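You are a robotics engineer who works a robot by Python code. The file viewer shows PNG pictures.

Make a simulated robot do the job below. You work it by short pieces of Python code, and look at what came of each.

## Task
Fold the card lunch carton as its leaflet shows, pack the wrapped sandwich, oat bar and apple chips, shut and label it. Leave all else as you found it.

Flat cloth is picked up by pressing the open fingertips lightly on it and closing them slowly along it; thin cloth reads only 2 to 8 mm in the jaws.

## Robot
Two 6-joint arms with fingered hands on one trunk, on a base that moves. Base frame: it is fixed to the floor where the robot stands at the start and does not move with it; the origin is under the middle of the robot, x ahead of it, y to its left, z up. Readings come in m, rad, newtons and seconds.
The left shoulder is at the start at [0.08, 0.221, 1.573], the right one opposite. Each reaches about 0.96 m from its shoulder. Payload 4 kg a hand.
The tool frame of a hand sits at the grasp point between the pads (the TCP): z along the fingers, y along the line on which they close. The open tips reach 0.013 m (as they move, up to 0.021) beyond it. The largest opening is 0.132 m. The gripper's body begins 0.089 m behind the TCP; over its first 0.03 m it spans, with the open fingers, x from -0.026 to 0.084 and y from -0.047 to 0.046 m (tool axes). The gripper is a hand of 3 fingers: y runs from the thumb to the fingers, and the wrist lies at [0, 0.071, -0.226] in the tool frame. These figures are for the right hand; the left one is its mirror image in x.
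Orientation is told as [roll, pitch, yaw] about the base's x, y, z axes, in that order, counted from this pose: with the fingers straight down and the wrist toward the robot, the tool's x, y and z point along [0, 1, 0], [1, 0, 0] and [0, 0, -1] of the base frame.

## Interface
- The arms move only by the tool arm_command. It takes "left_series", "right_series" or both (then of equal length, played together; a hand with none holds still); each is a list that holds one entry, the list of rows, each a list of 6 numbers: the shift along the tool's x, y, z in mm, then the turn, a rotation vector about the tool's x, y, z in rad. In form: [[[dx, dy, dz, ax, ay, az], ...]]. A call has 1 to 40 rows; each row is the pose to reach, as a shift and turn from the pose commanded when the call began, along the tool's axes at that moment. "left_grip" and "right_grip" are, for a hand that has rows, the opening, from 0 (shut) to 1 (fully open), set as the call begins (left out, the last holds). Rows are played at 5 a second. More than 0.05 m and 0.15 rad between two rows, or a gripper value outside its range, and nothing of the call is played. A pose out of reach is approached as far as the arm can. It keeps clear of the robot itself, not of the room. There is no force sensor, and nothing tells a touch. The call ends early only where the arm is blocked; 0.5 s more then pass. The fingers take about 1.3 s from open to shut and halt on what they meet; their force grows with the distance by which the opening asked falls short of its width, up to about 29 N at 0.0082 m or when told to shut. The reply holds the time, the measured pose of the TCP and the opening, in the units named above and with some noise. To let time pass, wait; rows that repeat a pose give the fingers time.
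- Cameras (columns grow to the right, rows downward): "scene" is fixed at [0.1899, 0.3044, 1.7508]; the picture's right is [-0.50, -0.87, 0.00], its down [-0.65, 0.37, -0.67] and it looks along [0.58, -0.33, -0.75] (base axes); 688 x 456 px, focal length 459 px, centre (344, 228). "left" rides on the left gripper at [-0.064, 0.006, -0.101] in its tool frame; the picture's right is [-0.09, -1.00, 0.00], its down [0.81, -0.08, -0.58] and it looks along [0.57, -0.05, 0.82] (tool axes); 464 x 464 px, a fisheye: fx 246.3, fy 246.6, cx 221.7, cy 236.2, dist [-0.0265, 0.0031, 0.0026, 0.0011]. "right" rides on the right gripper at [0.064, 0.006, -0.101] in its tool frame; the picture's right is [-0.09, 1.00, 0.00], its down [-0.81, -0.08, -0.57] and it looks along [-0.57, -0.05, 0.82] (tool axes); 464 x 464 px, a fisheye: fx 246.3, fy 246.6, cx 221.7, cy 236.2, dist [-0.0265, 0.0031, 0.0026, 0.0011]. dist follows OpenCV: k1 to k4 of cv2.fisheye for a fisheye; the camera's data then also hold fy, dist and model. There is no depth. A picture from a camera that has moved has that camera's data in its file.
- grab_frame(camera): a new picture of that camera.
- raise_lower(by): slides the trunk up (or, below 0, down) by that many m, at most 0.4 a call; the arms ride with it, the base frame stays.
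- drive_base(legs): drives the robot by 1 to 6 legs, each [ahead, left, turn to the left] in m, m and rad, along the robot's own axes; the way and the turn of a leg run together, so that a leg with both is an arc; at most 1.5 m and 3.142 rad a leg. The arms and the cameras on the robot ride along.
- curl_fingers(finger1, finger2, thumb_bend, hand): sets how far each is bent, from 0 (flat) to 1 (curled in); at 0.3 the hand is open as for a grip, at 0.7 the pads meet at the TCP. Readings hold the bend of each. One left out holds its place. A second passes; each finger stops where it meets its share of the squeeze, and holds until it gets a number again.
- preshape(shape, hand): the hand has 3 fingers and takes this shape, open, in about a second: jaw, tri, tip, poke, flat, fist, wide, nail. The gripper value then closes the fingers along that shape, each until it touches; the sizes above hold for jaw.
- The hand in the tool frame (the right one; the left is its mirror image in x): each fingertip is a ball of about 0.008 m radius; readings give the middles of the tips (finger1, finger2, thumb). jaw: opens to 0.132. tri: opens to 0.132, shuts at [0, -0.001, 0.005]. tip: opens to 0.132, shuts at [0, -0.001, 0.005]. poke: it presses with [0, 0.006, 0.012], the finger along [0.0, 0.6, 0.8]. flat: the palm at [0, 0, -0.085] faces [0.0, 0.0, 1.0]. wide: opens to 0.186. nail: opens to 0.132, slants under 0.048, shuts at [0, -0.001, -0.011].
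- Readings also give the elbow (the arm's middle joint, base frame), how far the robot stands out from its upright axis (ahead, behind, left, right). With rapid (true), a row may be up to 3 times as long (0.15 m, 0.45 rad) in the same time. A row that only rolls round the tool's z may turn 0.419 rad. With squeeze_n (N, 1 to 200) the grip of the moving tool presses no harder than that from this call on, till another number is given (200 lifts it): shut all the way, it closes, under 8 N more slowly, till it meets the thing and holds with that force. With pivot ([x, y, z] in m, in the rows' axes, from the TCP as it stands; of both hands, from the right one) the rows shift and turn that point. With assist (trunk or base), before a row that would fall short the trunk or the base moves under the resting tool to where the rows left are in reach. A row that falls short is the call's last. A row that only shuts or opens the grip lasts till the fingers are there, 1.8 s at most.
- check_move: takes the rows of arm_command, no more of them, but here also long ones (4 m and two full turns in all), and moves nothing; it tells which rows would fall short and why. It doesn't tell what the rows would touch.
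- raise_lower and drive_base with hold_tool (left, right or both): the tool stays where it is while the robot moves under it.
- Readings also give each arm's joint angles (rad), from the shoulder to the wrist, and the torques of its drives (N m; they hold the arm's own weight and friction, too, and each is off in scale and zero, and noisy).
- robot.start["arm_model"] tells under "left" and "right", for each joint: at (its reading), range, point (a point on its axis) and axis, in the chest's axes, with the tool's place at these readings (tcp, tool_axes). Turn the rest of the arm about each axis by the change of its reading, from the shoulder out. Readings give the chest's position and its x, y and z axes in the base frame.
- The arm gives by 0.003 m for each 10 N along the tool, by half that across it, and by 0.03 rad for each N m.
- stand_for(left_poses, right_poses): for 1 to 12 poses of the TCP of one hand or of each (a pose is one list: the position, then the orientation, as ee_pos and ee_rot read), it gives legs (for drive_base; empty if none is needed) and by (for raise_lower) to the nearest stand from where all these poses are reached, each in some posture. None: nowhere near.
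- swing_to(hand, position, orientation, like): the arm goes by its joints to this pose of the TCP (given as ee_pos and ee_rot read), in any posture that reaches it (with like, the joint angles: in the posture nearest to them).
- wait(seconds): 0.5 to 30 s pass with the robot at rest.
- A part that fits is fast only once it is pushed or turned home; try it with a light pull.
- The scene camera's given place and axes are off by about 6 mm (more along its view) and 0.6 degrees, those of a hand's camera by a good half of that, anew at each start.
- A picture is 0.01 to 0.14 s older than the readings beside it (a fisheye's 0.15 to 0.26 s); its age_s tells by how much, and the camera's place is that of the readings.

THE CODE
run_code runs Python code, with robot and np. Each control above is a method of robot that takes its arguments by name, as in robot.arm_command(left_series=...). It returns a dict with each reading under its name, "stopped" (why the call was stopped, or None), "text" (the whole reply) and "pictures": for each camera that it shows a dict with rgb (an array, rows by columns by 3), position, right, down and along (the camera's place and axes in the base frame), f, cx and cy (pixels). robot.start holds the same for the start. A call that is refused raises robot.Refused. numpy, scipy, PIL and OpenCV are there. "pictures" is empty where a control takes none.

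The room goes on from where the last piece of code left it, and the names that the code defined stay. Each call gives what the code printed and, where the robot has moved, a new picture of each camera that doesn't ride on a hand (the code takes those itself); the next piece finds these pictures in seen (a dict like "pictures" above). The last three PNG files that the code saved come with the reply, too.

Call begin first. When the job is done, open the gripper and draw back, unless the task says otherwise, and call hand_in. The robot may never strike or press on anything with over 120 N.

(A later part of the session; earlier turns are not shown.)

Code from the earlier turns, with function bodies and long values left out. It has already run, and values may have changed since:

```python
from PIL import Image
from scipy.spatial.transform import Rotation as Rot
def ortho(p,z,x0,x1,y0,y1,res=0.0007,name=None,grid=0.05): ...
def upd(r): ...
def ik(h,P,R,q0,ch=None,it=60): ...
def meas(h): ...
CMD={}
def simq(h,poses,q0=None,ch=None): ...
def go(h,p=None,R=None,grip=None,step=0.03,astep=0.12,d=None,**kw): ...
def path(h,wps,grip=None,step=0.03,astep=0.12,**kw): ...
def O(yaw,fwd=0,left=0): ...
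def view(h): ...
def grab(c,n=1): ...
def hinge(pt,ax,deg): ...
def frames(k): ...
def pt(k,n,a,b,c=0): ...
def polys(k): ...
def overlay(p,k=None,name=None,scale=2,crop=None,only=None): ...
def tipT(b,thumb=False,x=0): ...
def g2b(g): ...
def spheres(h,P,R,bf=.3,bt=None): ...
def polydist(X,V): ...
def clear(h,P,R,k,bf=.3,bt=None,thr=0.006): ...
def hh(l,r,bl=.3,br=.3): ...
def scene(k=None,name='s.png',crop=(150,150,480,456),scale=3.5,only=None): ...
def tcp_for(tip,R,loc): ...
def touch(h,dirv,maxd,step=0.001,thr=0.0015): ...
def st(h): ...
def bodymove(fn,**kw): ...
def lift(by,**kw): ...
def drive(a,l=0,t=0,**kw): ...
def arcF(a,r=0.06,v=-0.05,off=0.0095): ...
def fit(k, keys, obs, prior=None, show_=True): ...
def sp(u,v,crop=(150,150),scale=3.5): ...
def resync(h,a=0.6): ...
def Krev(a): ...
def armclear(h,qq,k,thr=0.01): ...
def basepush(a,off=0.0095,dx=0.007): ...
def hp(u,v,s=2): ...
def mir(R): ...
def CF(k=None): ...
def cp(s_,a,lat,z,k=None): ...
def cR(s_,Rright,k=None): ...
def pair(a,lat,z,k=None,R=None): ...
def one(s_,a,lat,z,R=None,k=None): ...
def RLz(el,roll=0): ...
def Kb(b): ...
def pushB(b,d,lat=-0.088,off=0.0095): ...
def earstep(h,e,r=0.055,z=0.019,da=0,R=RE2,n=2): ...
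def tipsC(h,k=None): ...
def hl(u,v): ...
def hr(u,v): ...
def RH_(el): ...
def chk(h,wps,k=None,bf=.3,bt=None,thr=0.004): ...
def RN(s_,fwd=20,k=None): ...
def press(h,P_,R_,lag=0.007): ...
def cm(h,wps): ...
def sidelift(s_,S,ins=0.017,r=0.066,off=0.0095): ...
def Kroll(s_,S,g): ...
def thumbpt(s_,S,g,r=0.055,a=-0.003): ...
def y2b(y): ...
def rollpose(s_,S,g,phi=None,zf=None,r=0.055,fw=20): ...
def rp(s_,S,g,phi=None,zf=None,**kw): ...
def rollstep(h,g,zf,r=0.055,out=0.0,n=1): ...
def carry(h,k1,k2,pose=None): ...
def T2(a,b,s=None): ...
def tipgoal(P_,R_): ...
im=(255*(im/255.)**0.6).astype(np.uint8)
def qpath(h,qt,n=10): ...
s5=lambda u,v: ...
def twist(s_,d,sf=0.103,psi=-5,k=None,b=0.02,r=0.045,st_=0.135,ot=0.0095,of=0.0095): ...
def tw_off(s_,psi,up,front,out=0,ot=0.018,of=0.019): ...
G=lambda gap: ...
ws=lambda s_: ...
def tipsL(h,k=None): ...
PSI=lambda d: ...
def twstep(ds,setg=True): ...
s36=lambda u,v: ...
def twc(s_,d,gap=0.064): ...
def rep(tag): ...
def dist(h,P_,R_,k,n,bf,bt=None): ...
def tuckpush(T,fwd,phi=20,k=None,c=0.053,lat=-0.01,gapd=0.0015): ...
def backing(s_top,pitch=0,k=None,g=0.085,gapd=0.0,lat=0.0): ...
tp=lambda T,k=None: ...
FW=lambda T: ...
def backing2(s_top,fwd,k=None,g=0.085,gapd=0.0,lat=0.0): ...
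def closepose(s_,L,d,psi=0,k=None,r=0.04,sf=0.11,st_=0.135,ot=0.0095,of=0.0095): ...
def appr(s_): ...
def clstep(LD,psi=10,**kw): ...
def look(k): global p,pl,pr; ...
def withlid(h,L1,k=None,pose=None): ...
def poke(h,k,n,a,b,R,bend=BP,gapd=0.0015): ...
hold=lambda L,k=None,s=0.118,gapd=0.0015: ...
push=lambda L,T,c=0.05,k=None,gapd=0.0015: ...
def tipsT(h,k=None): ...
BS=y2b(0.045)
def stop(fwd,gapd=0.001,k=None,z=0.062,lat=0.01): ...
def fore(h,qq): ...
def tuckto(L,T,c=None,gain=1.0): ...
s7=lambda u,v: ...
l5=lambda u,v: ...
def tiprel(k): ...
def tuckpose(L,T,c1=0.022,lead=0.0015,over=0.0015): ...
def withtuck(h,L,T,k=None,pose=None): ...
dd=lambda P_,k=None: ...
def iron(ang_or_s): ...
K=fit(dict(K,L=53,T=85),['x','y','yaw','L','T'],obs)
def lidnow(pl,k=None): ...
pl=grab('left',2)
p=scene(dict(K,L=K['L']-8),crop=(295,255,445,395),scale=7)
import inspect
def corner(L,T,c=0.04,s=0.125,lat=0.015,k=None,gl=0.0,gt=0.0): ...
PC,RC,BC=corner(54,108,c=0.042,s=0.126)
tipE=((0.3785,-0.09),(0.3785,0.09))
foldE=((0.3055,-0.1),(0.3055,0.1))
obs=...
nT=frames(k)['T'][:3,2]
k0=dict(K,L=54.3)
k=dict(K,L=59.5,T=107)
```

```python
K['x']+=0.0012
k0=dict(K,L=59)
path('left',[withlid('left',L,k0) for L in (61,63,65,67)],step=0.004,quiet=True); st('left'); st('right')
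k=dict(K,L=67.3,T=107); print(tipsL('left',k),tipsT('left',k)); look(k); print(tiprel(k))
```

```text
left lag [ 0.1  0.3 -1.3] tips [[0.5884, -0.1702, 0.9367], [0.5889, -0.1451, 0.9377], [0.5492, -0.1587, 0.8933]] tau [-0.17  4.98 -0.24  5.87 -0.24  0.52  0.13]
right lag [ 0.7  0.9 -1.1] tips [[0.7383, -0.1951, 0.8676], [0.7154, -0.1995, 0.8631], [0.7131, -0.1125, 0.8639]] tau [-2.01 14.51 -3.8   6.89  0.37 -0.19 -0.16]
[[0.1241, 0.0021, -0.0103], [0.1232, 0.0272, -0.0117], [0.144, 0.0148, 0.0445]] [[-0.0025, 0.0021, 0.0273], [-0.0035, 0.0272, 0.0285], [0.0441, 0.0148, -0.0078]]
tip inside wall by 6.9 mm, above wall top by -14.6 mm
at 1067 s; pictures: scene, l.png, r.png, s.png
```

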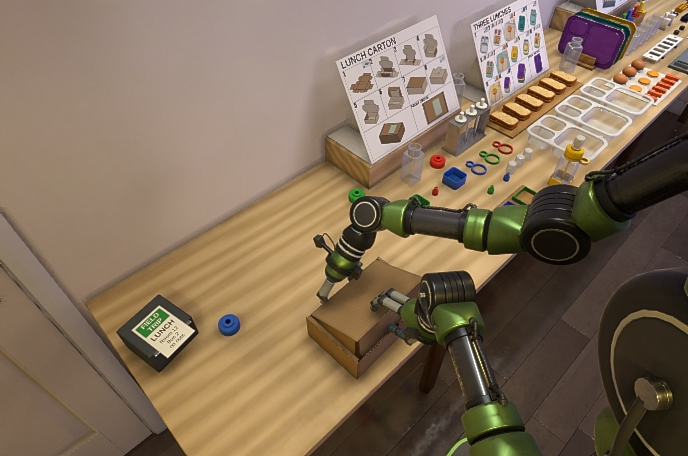

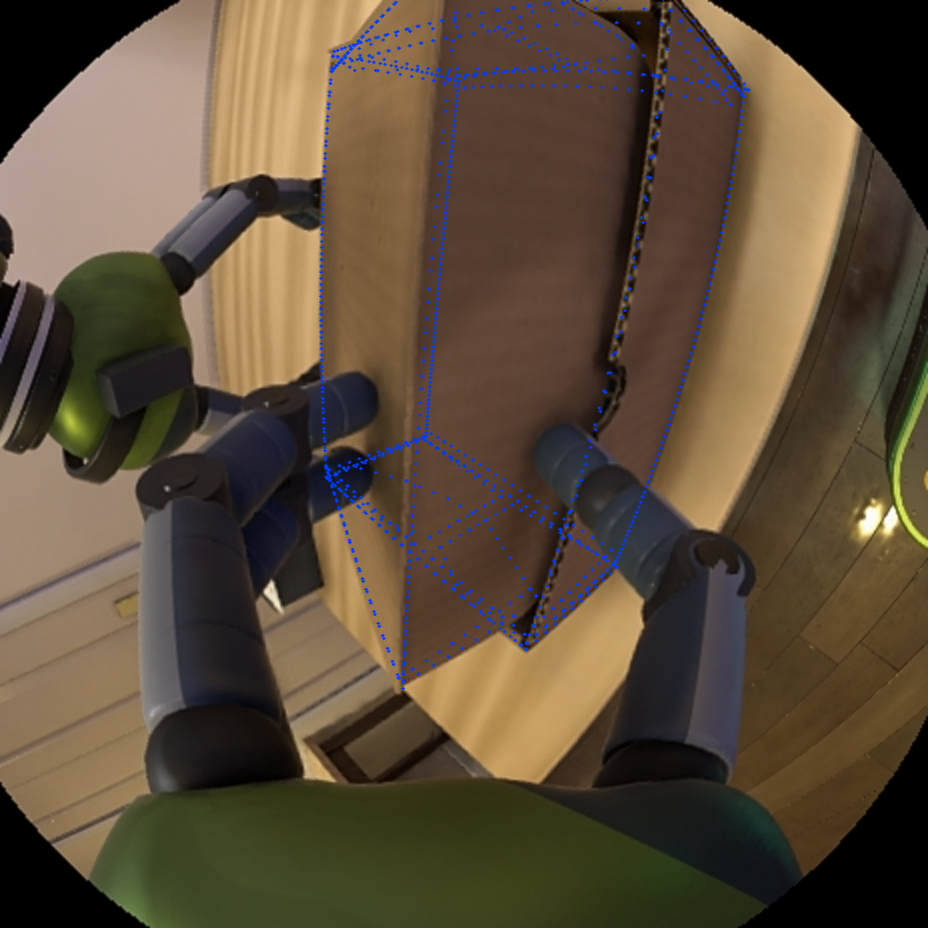

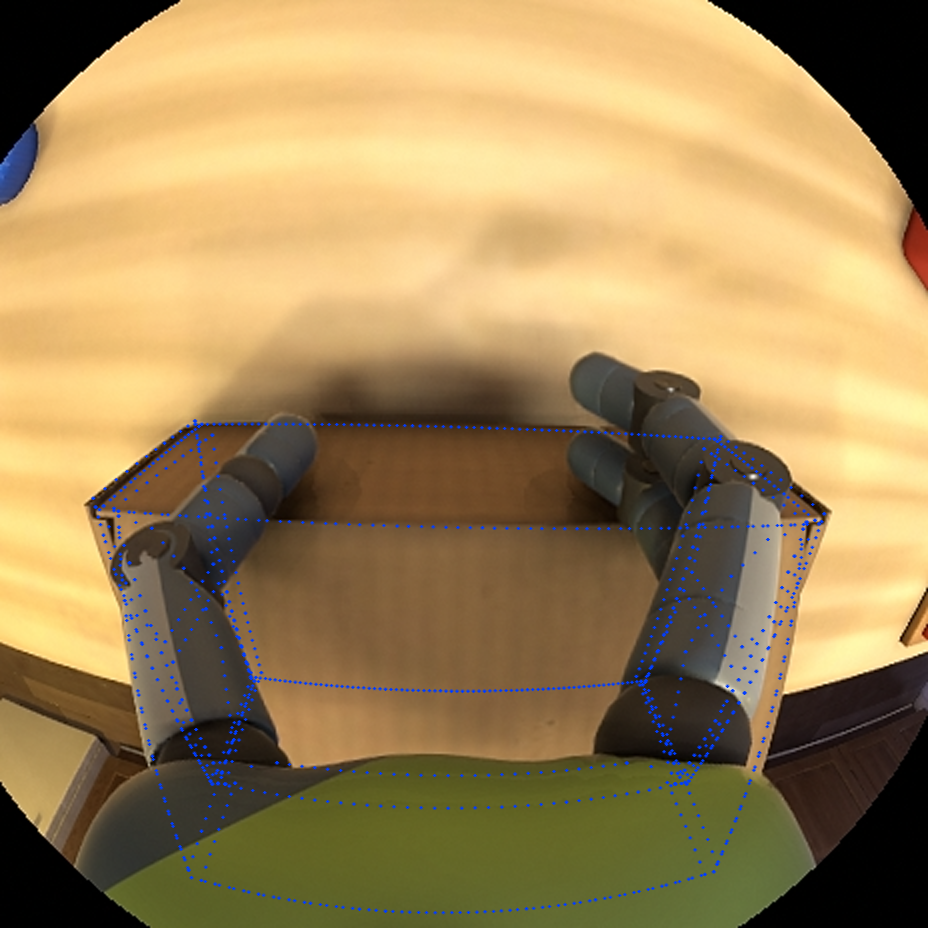

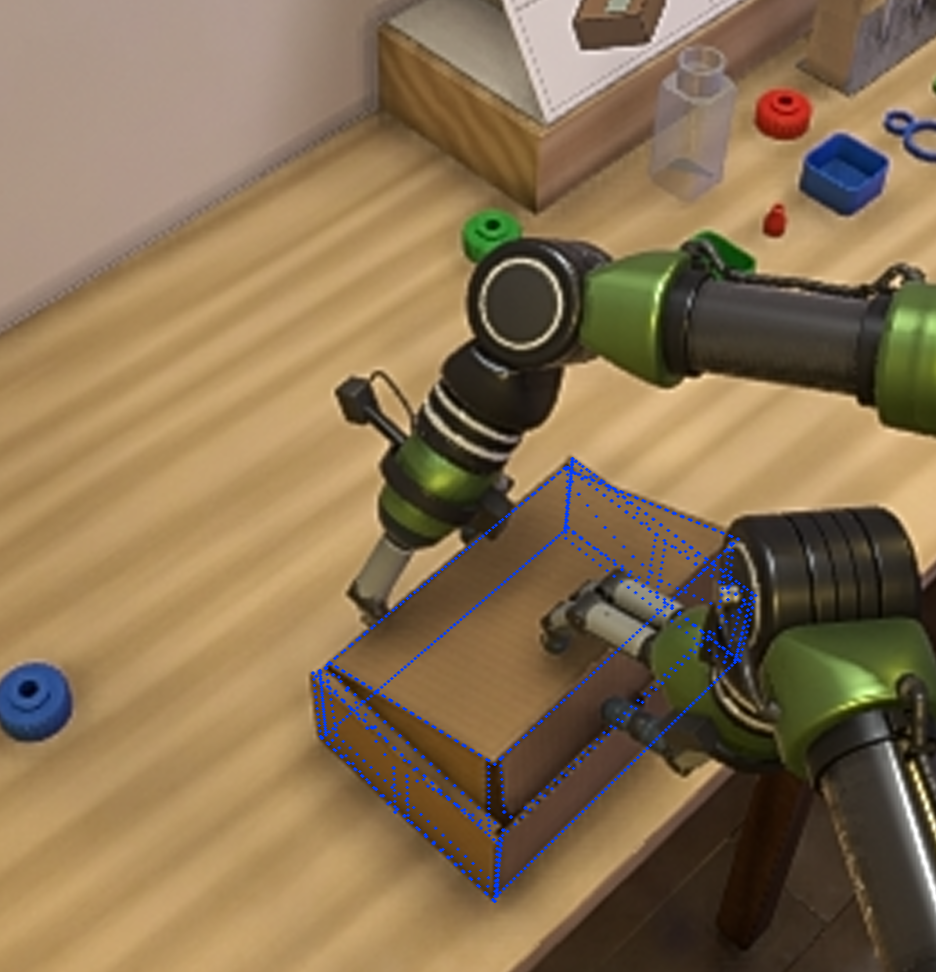

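```python
K['L']=67.3; K['T']=105
ax=CF()[1][:,1]
def aboutf(P_,R_,ang,h='left',b=None):
    loc=tipT(b or BC); c=P_+R_@loc; R2=Rot.from_rotvec(ax*np.radians(ang)).as_matrix()@R_
    return c-R2@loc,R2
P1,R1=aboutf(*CMD['left'],20); print(R1[:,2].round(2),(P1+R1@tipT(BC,True)).round(4))
c0=P1+R1@tipT(BC)
def lidpose(L,R_=None,s=0.126,lat=0.015,off=0.0095):
    R_=R1 if R_ is None else R_
    return pt(dict(K,L=L),'L',0.156+s,lat,-off)-R_@tipT(BC),R_
wl=[aboutf(*CMD['left'],a) for a in (7,14,20)]+[lidpose(L) for L in (70,74,78)]
chk('left',wl+[lidpose(90)],dict(K,L=90,T=90),BC)
path('left',wl,step=0.004,astep=0.06,quiet=True); st('left'); st('right')
k=dict(K,L=78,T=100); print(tipsL('left',k)); look(k)
```

```text
[ 0.46  0.01 -0.89] [ 0.5392 -0.1588  0.9107]
left ik 0.0001 [-0.58  0.01  0.    1.52  0.12 -1.73  0.55] min q2 -0.1 {'L': ('f1tip', 2)}
left lag [-0.4  2.  -0. ] tips [[0.5772, -0.1722, 0.915], [0.5736, -0.1486, 0.9154], [0.525, -0.1608, 0.8853]] tau [ 0.34  6.51  0.    5.38  0.37 -0.13  0.06]
right lag [ 0.8  0.9 -1. ] tips [[0.7383, -0.195, 0.8675], [0.7154, -0.1995, 0.863], [0.7129, -0.1125, 0.8638]] tau [-1.43 15.5  -4.07  7.76  0.31  0.14 -0.18]
[[0.1269, 0.0004, -0.0097], [0.1297, 0.0241, -0.0096], [0.172, 0.0135, 0.0295]]
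at 1071 s; pictures: scene, l.png, r.png, s.png
```

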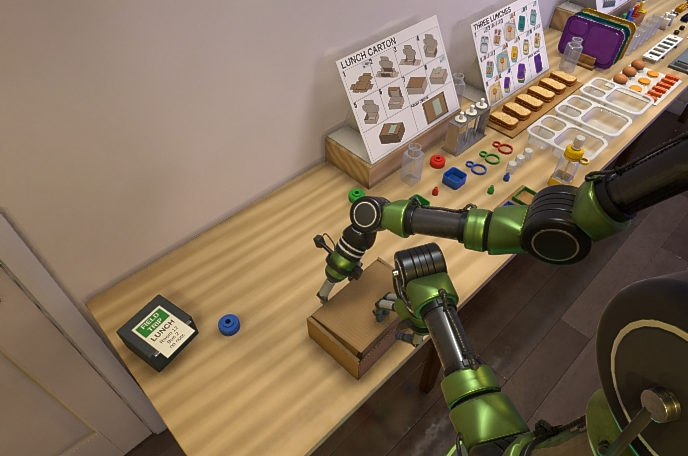

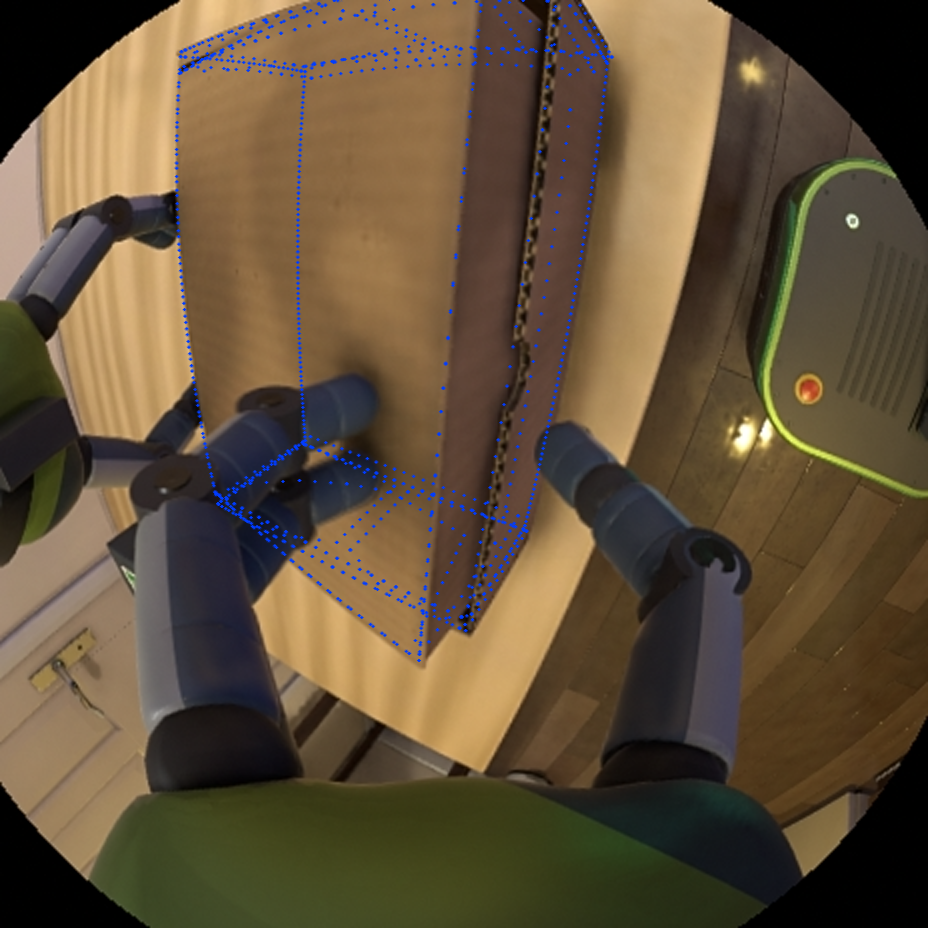

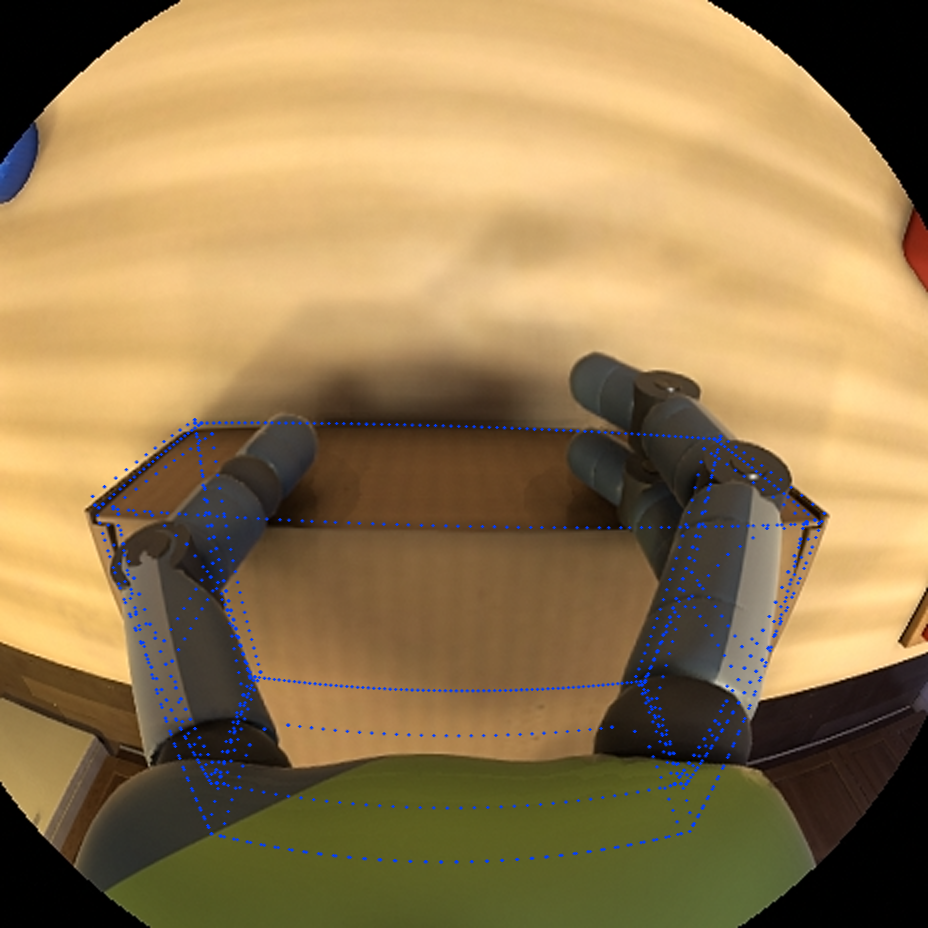

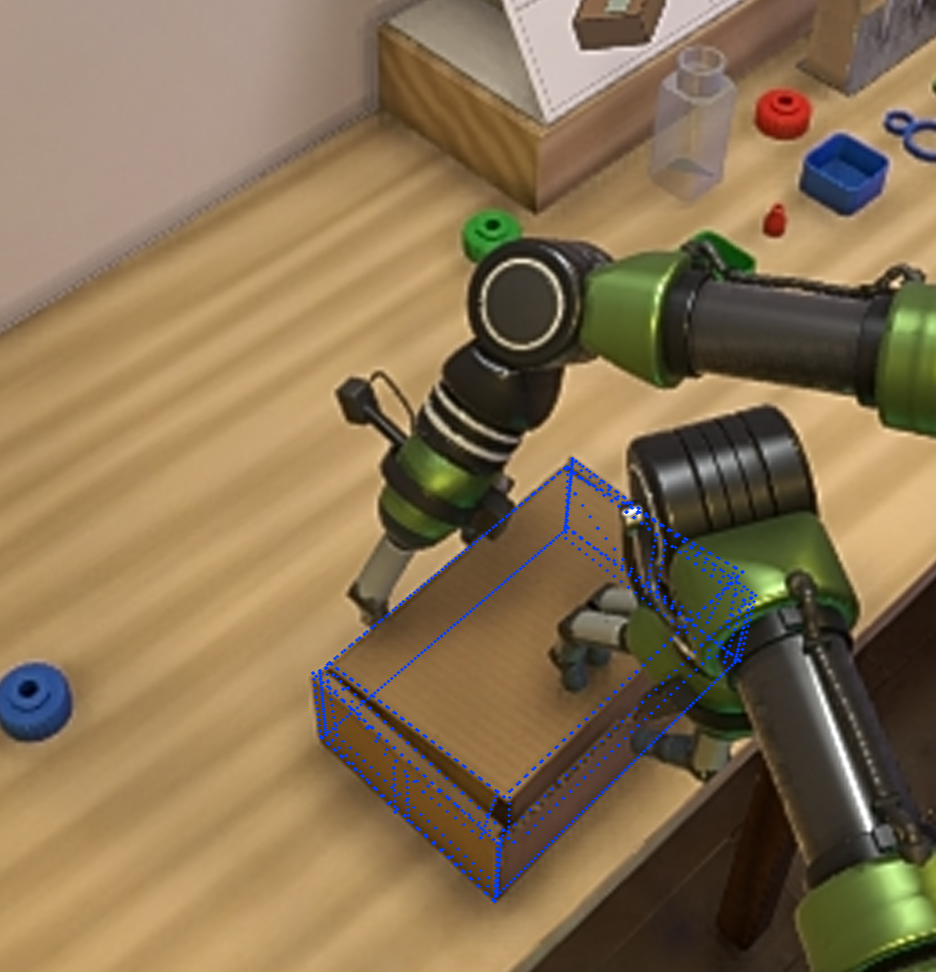

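```python
for L in (82,85,88):
    go('left',*lidpose(L),step=0.004,quiet=True); st('left')
k=dict(K,L=88,T=92); print(tipsL('left',k)); look(k)
```

```text
left lag [-0.   0.9 -2.2] tips [[0.5759, -0.1704, 0.9072], [0.5762, -0.1469, 0.9073], [0.5226, -0.1597, 0.8789]] tau [ 0.03  6.5  -0.12  5.49  0.36  0.03  0.08]
left lag [ 1.3  0.  -1. ] tips [[0.5746, -0.1704, 0.8995], [0.5745, -0.1459, 0.899], [0.5202, -0.1589, 0.8712]] tau [0.44 7.06 0.02 5.77 0.12 0.26 0.07]
left lag [ 0.2 -0.2 -1.4] tips [[0.5733, -0.1699, 0.8948], [0.5726, -0.1454, 0.8945], [0.5204, -0.1587, 0.8649]] tau [-0.03  6.41 -0.23  6.19  0.31 -0.06  0.09]
[[0.1267, 0.0029, -0.0113], [0.1267, 0.0274, -0.011], [0.1786, 0.0157, 0.0196]]
at 1075 s; pictures: scene, l.png, r.png, s.png
```

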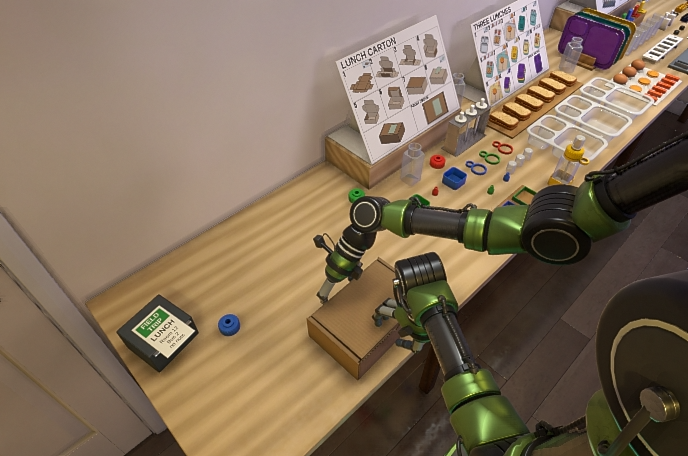

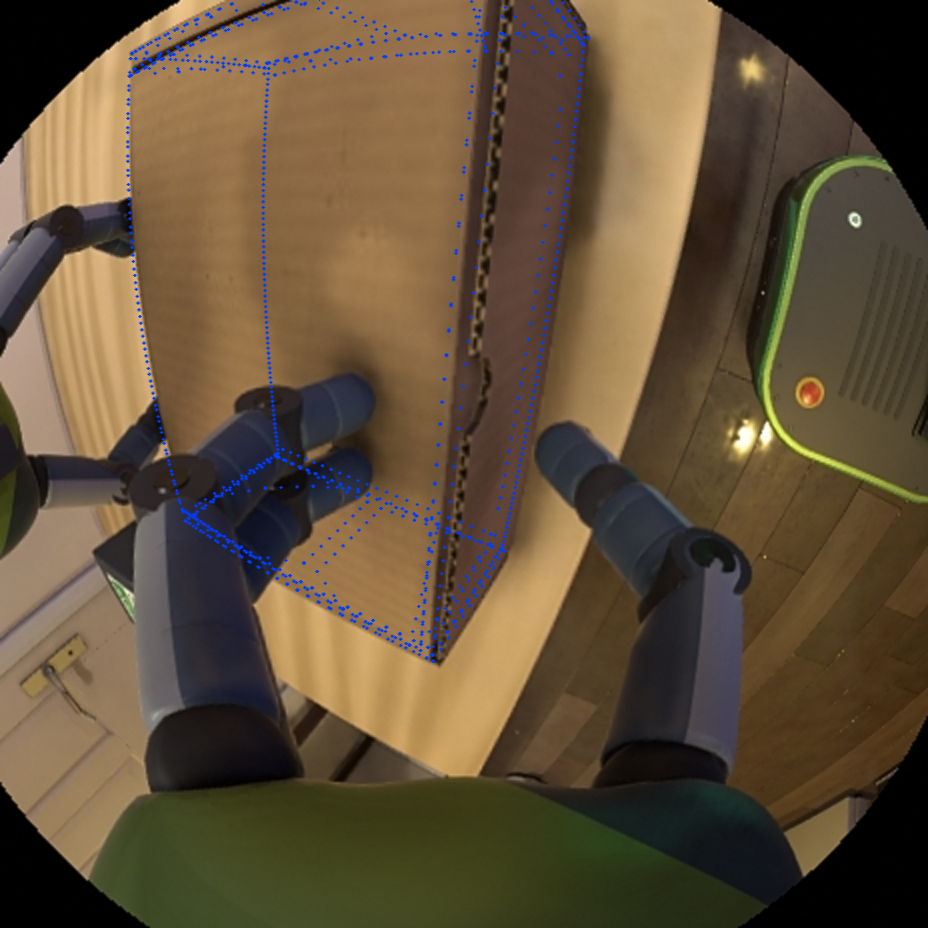

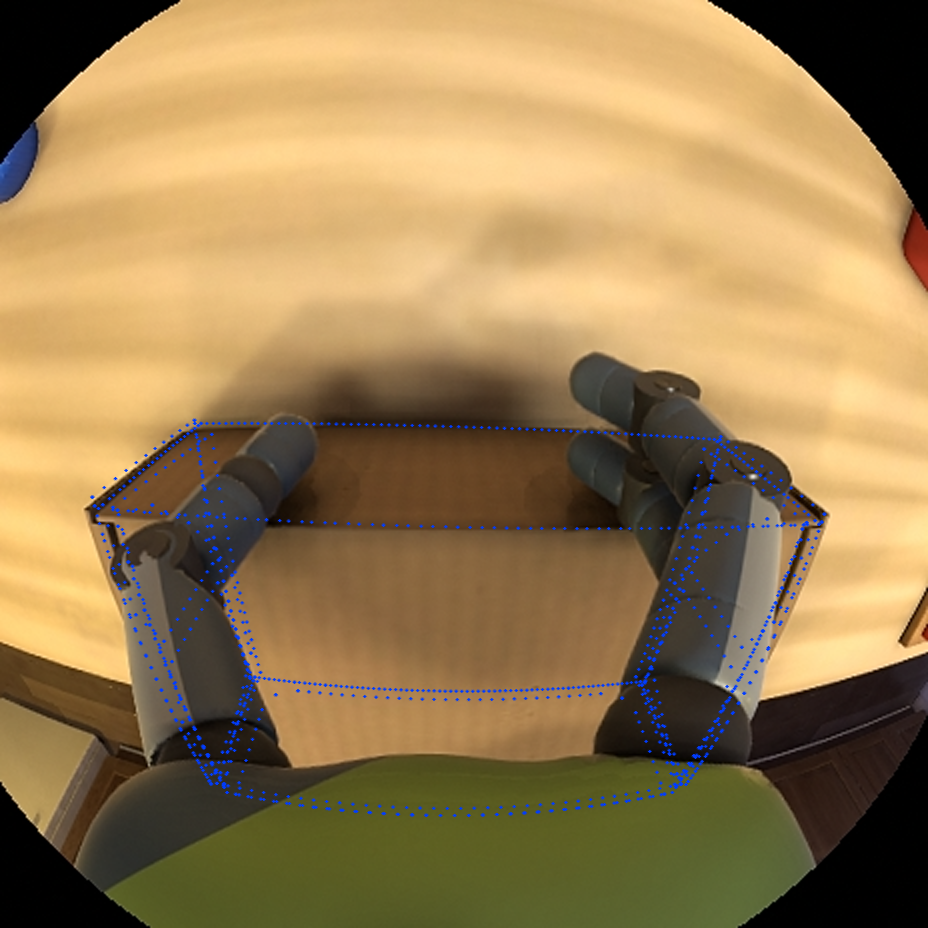

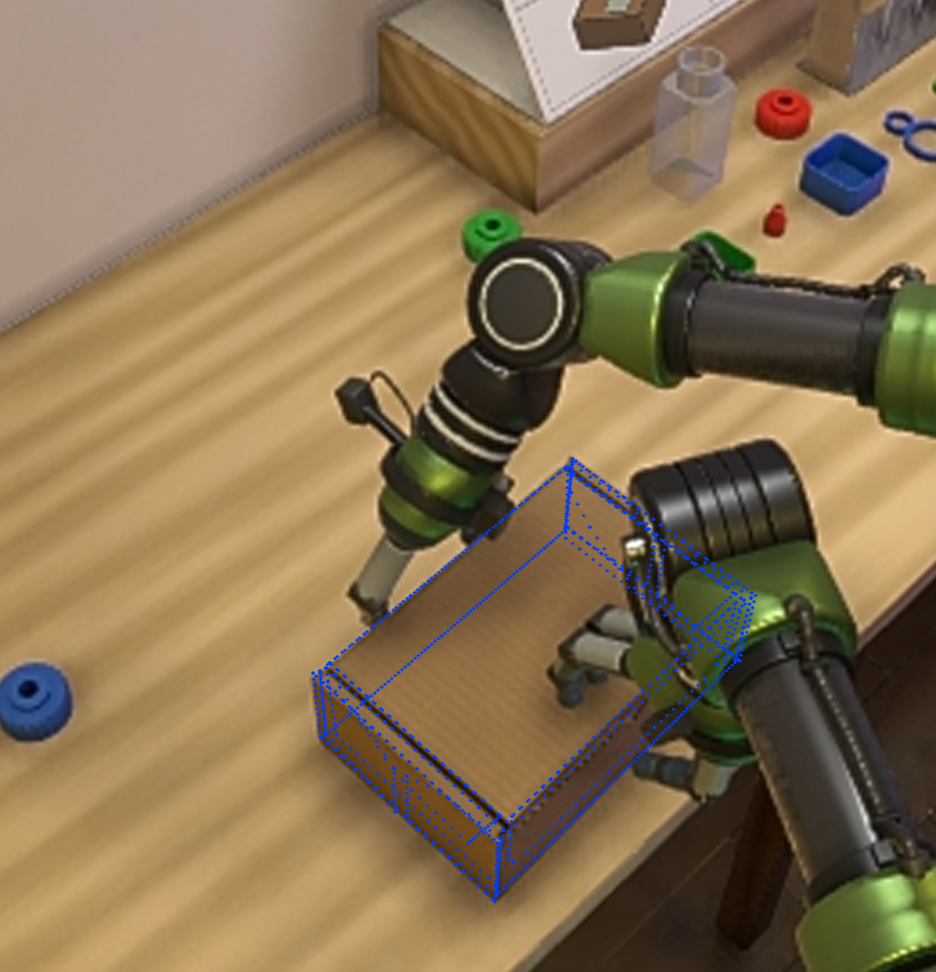

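```python
for L in (90,91.5,93):
    go('left',*lidpose(L),step=0.003,quiet=True); st('left')
    if (meas('left')[0][2]-CMD['left'][0][2])>0.004: break
k=dict(K,L=90.5,T=90); print(tipsL('left',k)); look(k); overlay(pl,None,'l.png',2)
```

```text
left lag [-0.7 -0.1 -0.3] tips [[0.5723, -0.1698, 0.8901], [0.5763, -0.1459, 0.8905], [0.5209, -0.1588, 0.8595]] tau [0.46 8.51 0.13 6.11 0.23 0.15 0.07]
left lag [ 0.3 -0.5 -1.7] tips [[0.5738, -0.1696, 0.8873], [0.5715, -0.1454, 0.8863], [0.5198, -0.1585, 0.8576]] tau [ 0.41  6.71 -0.34  5.75  0.26  0.01  0.03]
left lag [-0.2 -0.9 -4.8] tips [[0.5741, -0.169, 0.8874], [0.5718, -0.1449, 0.8863], [0.5204, -0.1582, 0.8572]] tau [-0.88  4.54 -0.5   3.16  0.6  -0.3  -0.04]
[[0.1254, 0.0037, -0.0094], [0.127, 0.0279, -0.0084], [0.1794, 0.0162, 0.0195]]
at 1078 s; pictures: scene, r.png, s.png, l.png
```

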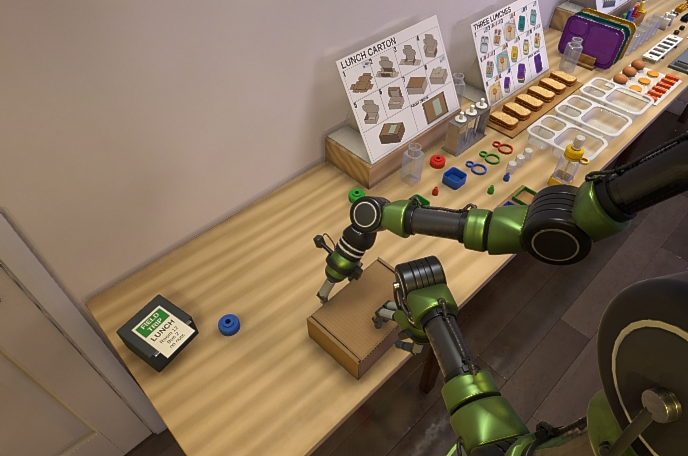

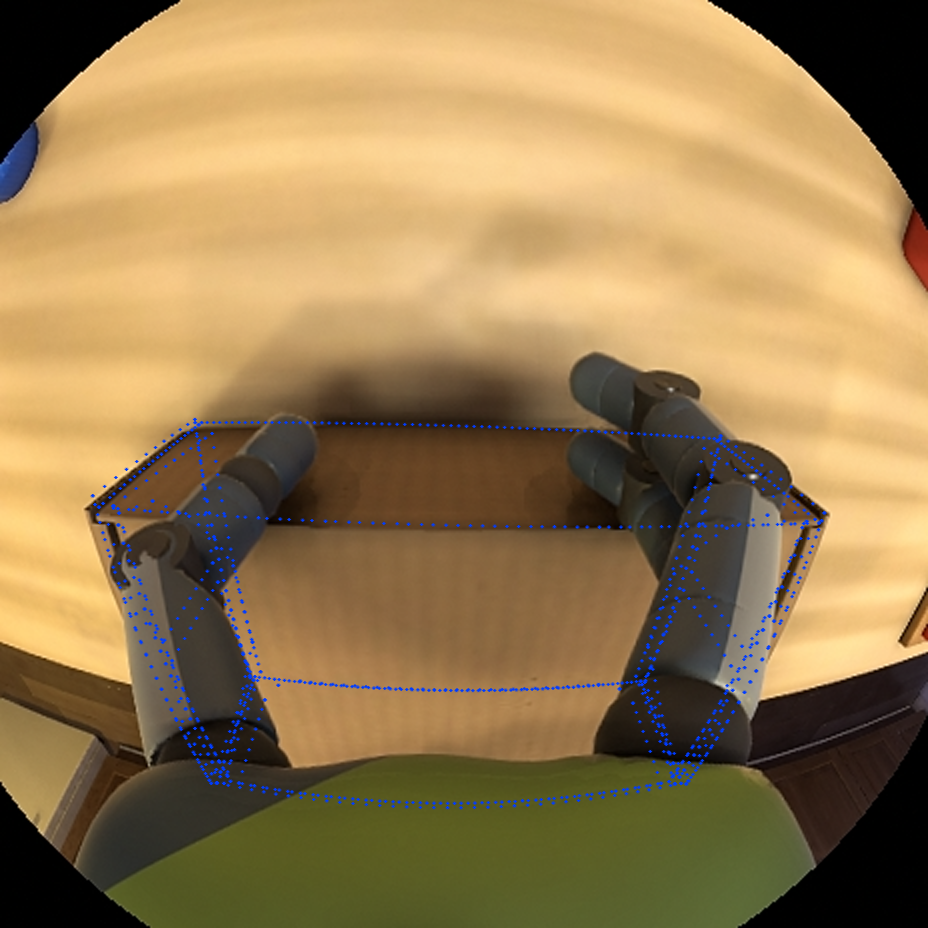

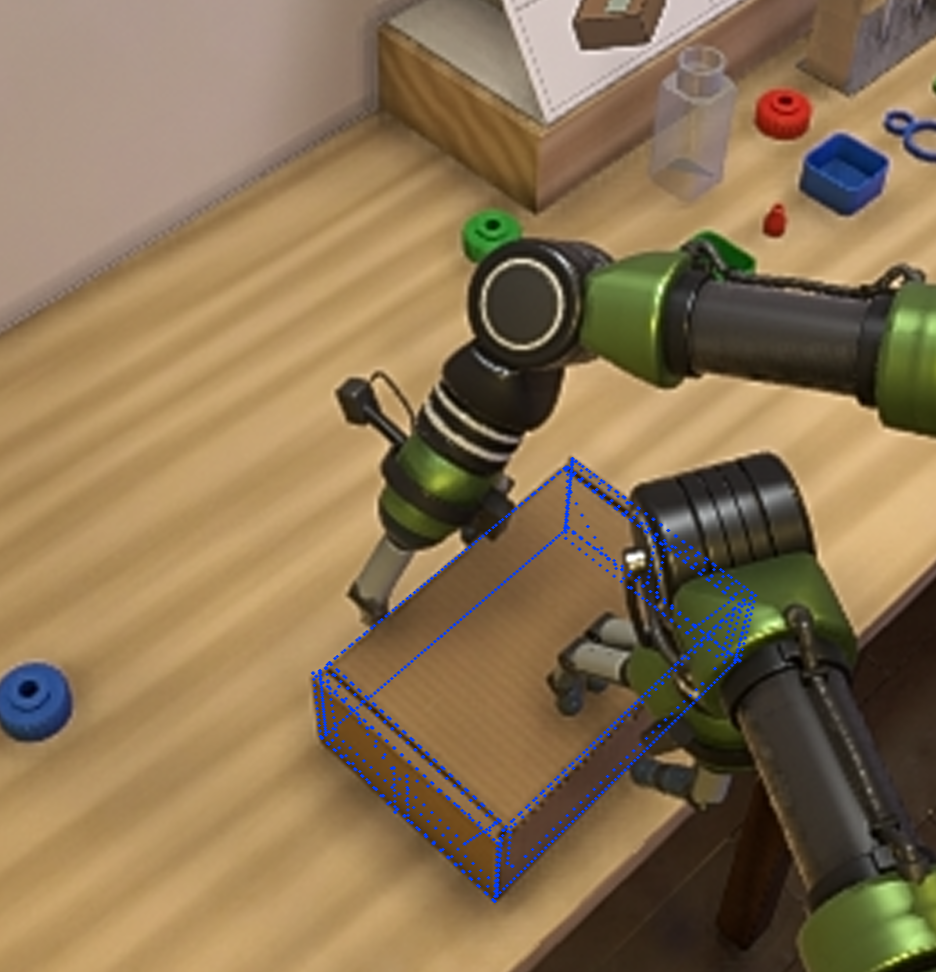

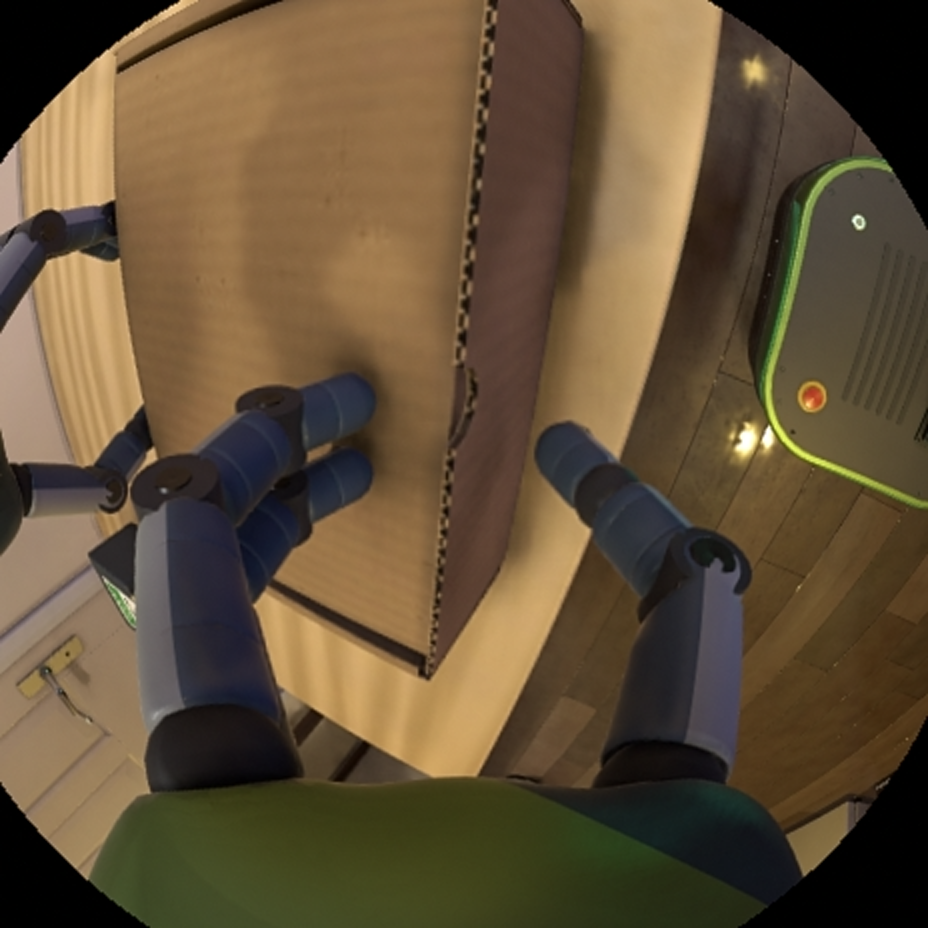

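```python
K['L']=90.5;K['T']=90;K['x']-=0.001
go('left',d=[0,0,0.001],quiet=True)
go('right',d=[0.02,0,0],step=0.01,quiet=True); go('right',d=[0.0,-0.02,0.10],quiet=True)
upd(robot.wait(seconds=20))
go('left',d=[0,0,0.012],step=0.003,quiet=True); upd(robot.wait(seconds=3)); st('left')
go('left',d=[-0.01,0,0.02],step=0.005,quiet=True); upd(robot.wait(seconds=3)); st('left')
look(K); overlay(pl,None,'l.png',2)
```

```text
left lag [-0.9  0.3 -2.4] tips [[0.5741, -0.1698, 0.8974], [0.5737, -0.1467, 0.8968], [0.5208, -0.1594, 0.8682]] tau [ 0.56  7.84 -0.41  6.13  0.17  0.22  0.07]
left lag [ 1.2  0.3 -1.8] tips [[0.5619, -0.1698, 0.9169], [0.5615, -0.1467, 0.9163], [0.5088, -0.1594, 0.8875]] tau [ 0.37  7.15 -0.13  6.12  0.22  0.25  0.1 ]
at 1110 s; pictures: scene, r.png, s.png, l.png
```

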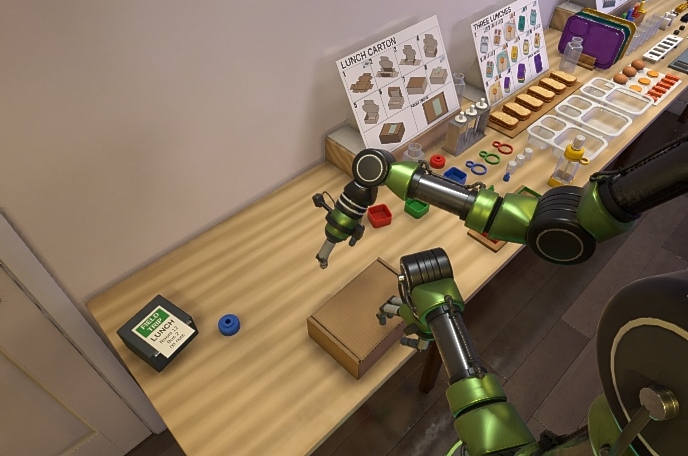

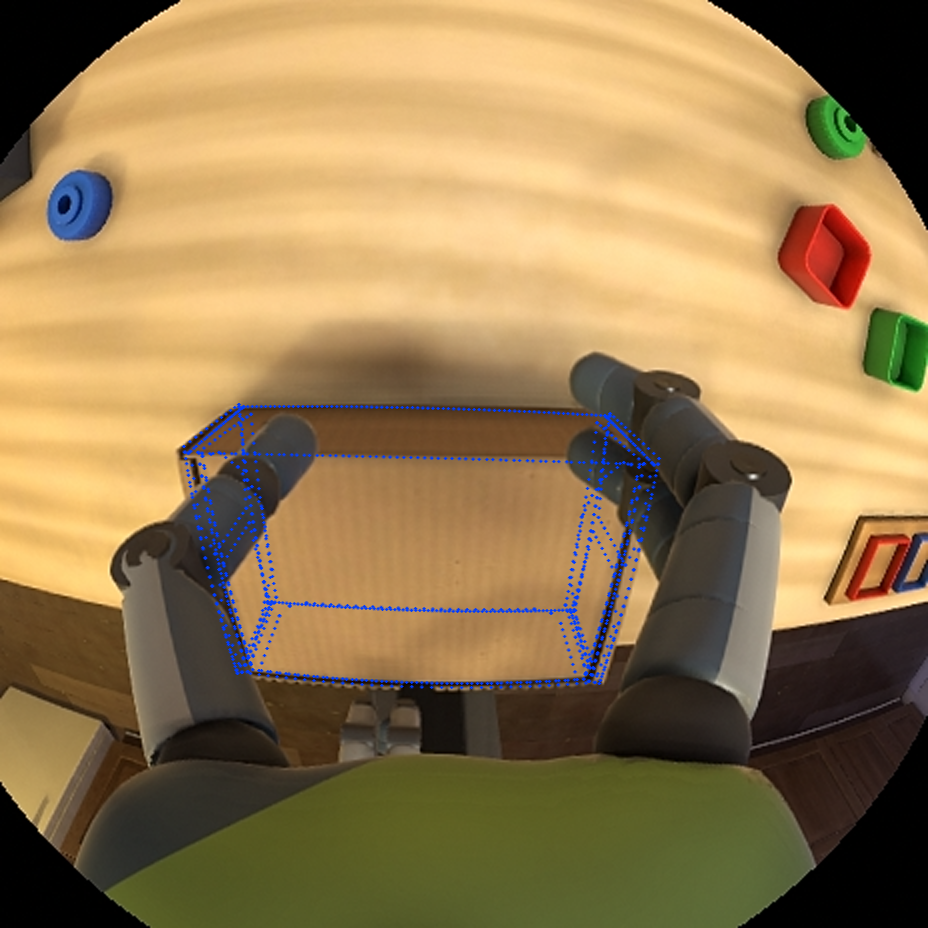

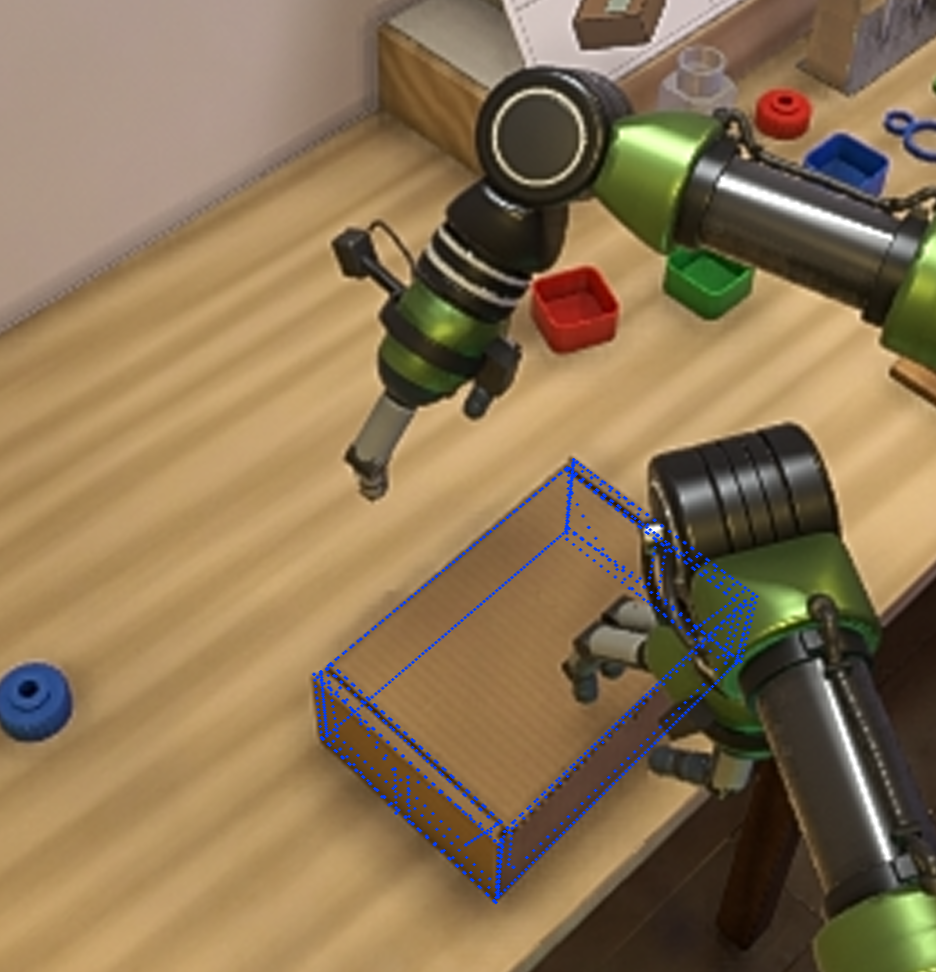

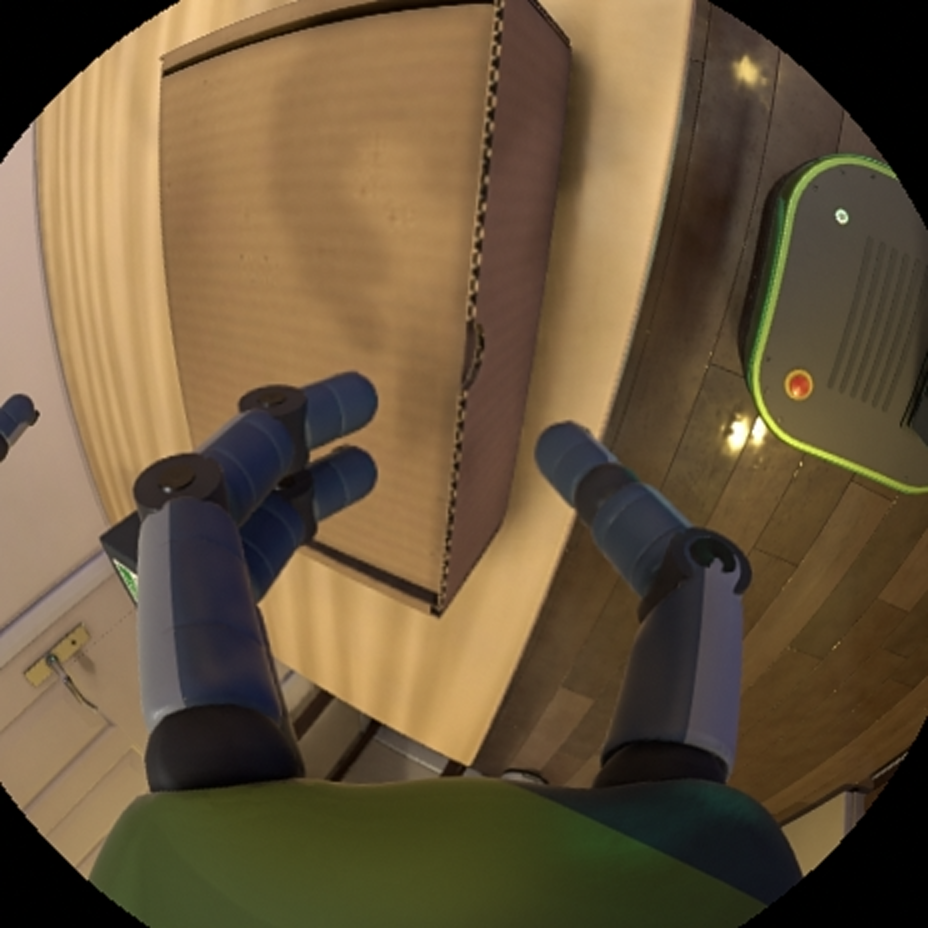

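```python
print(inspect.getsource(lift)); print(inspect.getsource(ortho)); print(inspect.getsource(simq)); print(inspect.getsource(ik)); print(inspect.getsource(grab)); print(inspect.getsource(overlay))
go('left',d=[-0.03,0.05,0.07],quiet=True)
go('right',d=[-0.14,-0.16,0.08],quiet=True)
p=grab('scene',6)
from PIL import Image
im=Image.fromarray(np.uint8(p['rgb']))
im.crop((330,10,480,170)).resize((1050,1120),Image.LANCZOS).save('a.png')
im.crop((100,280,250,390)).resize((1200,880),Image.LANCZOS).save('b.png')
```

```text
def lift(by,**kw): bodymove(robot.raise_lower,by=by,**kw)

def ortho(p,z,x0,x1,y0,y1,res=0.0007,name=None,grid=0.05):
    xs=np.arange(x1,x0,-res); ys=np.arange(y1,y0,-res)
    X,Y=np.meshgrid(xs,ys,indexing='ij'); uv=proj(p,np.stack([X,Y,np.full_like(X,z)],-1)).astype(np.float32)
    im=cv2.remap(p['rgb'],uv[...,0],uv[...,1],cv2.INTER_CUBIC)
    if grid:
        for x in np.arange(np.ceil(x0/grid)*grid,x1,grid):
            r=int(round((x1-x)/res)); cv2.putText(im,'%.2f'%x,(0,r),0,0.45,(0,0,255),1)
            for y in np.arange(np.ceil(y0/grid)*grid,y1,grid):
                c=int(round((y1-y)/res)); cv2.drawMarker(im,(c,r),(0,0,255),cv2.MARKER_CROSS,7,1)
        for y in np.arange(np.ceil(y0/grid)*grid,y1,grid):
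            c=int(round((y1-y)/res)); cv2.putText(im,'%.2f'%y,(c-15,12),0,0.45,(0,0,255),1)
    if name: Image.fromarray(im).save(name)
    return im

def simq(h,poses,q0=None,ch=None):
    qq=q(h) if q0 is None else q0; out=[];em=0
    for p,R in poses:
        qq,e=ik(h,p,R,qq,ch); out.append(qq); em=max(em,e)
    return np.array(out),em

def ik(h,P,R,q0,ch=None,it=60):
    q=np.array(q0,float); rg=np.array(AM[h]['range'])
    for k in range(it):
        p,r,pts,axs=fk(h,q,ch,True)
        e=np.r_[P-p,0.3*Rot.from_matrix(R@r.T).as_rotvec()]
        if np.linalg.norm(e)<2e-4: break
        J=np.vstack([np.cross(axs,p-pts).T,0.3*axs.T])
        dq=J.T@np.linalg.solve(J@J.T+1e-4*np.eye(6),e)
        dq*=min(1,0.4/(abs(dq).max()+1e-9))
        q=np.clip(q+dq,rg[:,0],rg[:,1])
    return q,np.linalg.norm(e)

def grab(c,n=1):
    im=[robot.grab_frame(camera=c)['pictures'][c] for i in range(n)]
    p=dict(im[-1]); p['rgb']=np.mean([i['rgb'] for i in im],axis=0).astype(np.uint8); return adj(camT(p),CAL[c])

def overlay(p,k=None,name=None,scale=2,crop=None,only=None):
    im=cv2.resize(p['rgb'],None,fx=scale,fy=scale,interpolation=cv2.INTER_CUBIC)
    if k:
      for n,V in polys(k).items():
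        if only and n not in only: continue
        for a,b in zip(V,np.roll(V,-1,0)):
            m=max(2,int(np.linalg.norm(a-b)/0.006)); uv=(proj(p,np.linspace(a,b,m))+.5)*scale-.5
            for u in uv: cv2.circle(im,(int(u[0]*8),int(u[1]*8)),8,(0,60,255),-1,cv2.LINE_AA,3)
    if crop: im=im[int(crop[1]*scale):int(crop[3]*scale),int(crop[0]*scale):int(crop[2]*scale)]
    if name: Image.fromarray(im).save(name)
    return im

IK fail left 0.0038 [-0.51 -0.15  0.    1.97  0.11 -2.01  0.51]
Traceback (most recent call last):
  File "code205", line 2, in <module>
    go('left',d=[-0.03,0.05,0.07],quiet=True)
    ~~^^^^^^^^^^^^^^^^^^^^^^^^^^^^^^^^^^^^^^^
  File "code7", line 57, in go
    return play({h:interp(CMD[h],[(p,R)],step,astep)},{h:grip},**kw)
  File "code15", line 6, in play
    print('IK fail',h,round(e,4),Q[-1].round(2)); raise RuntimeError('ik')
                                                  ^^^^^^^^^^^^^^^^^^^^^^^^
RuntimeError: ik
at 1110 s; pictures: none, as the robot has not moved
```

```python
go('left',R=O(0,50,0),d=[-0.02,0.06,0.08],quiet=True)
wr=[(CMD['right'][0]+[-0.12,-0.17,0.08],O(-90,30,0))]
chk('right',wr,K,BS); print(hh(CMD['left'],wr[0]))
path('right',wr,quiet=True)
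p=grab('scene',6)
im=Image.fromarray(np.uint8(p['rgb']))
im.crop((330,10,480,170)).resize((1050,1120),Image.LANCZOS).save('a.png')
im.crop((100,280,250,390)).resize((1200,880),Image.LANCZOS).save('b.png')
```

```text
right ik 0.0 [ 0.07 -0.18  0.    2.1   0.71 -1.43  1.45] min q2 -0.18 {}
(151, 'f1tip', 'thtip')
at 1114 s; pictures: scene, a.png, b.png
```

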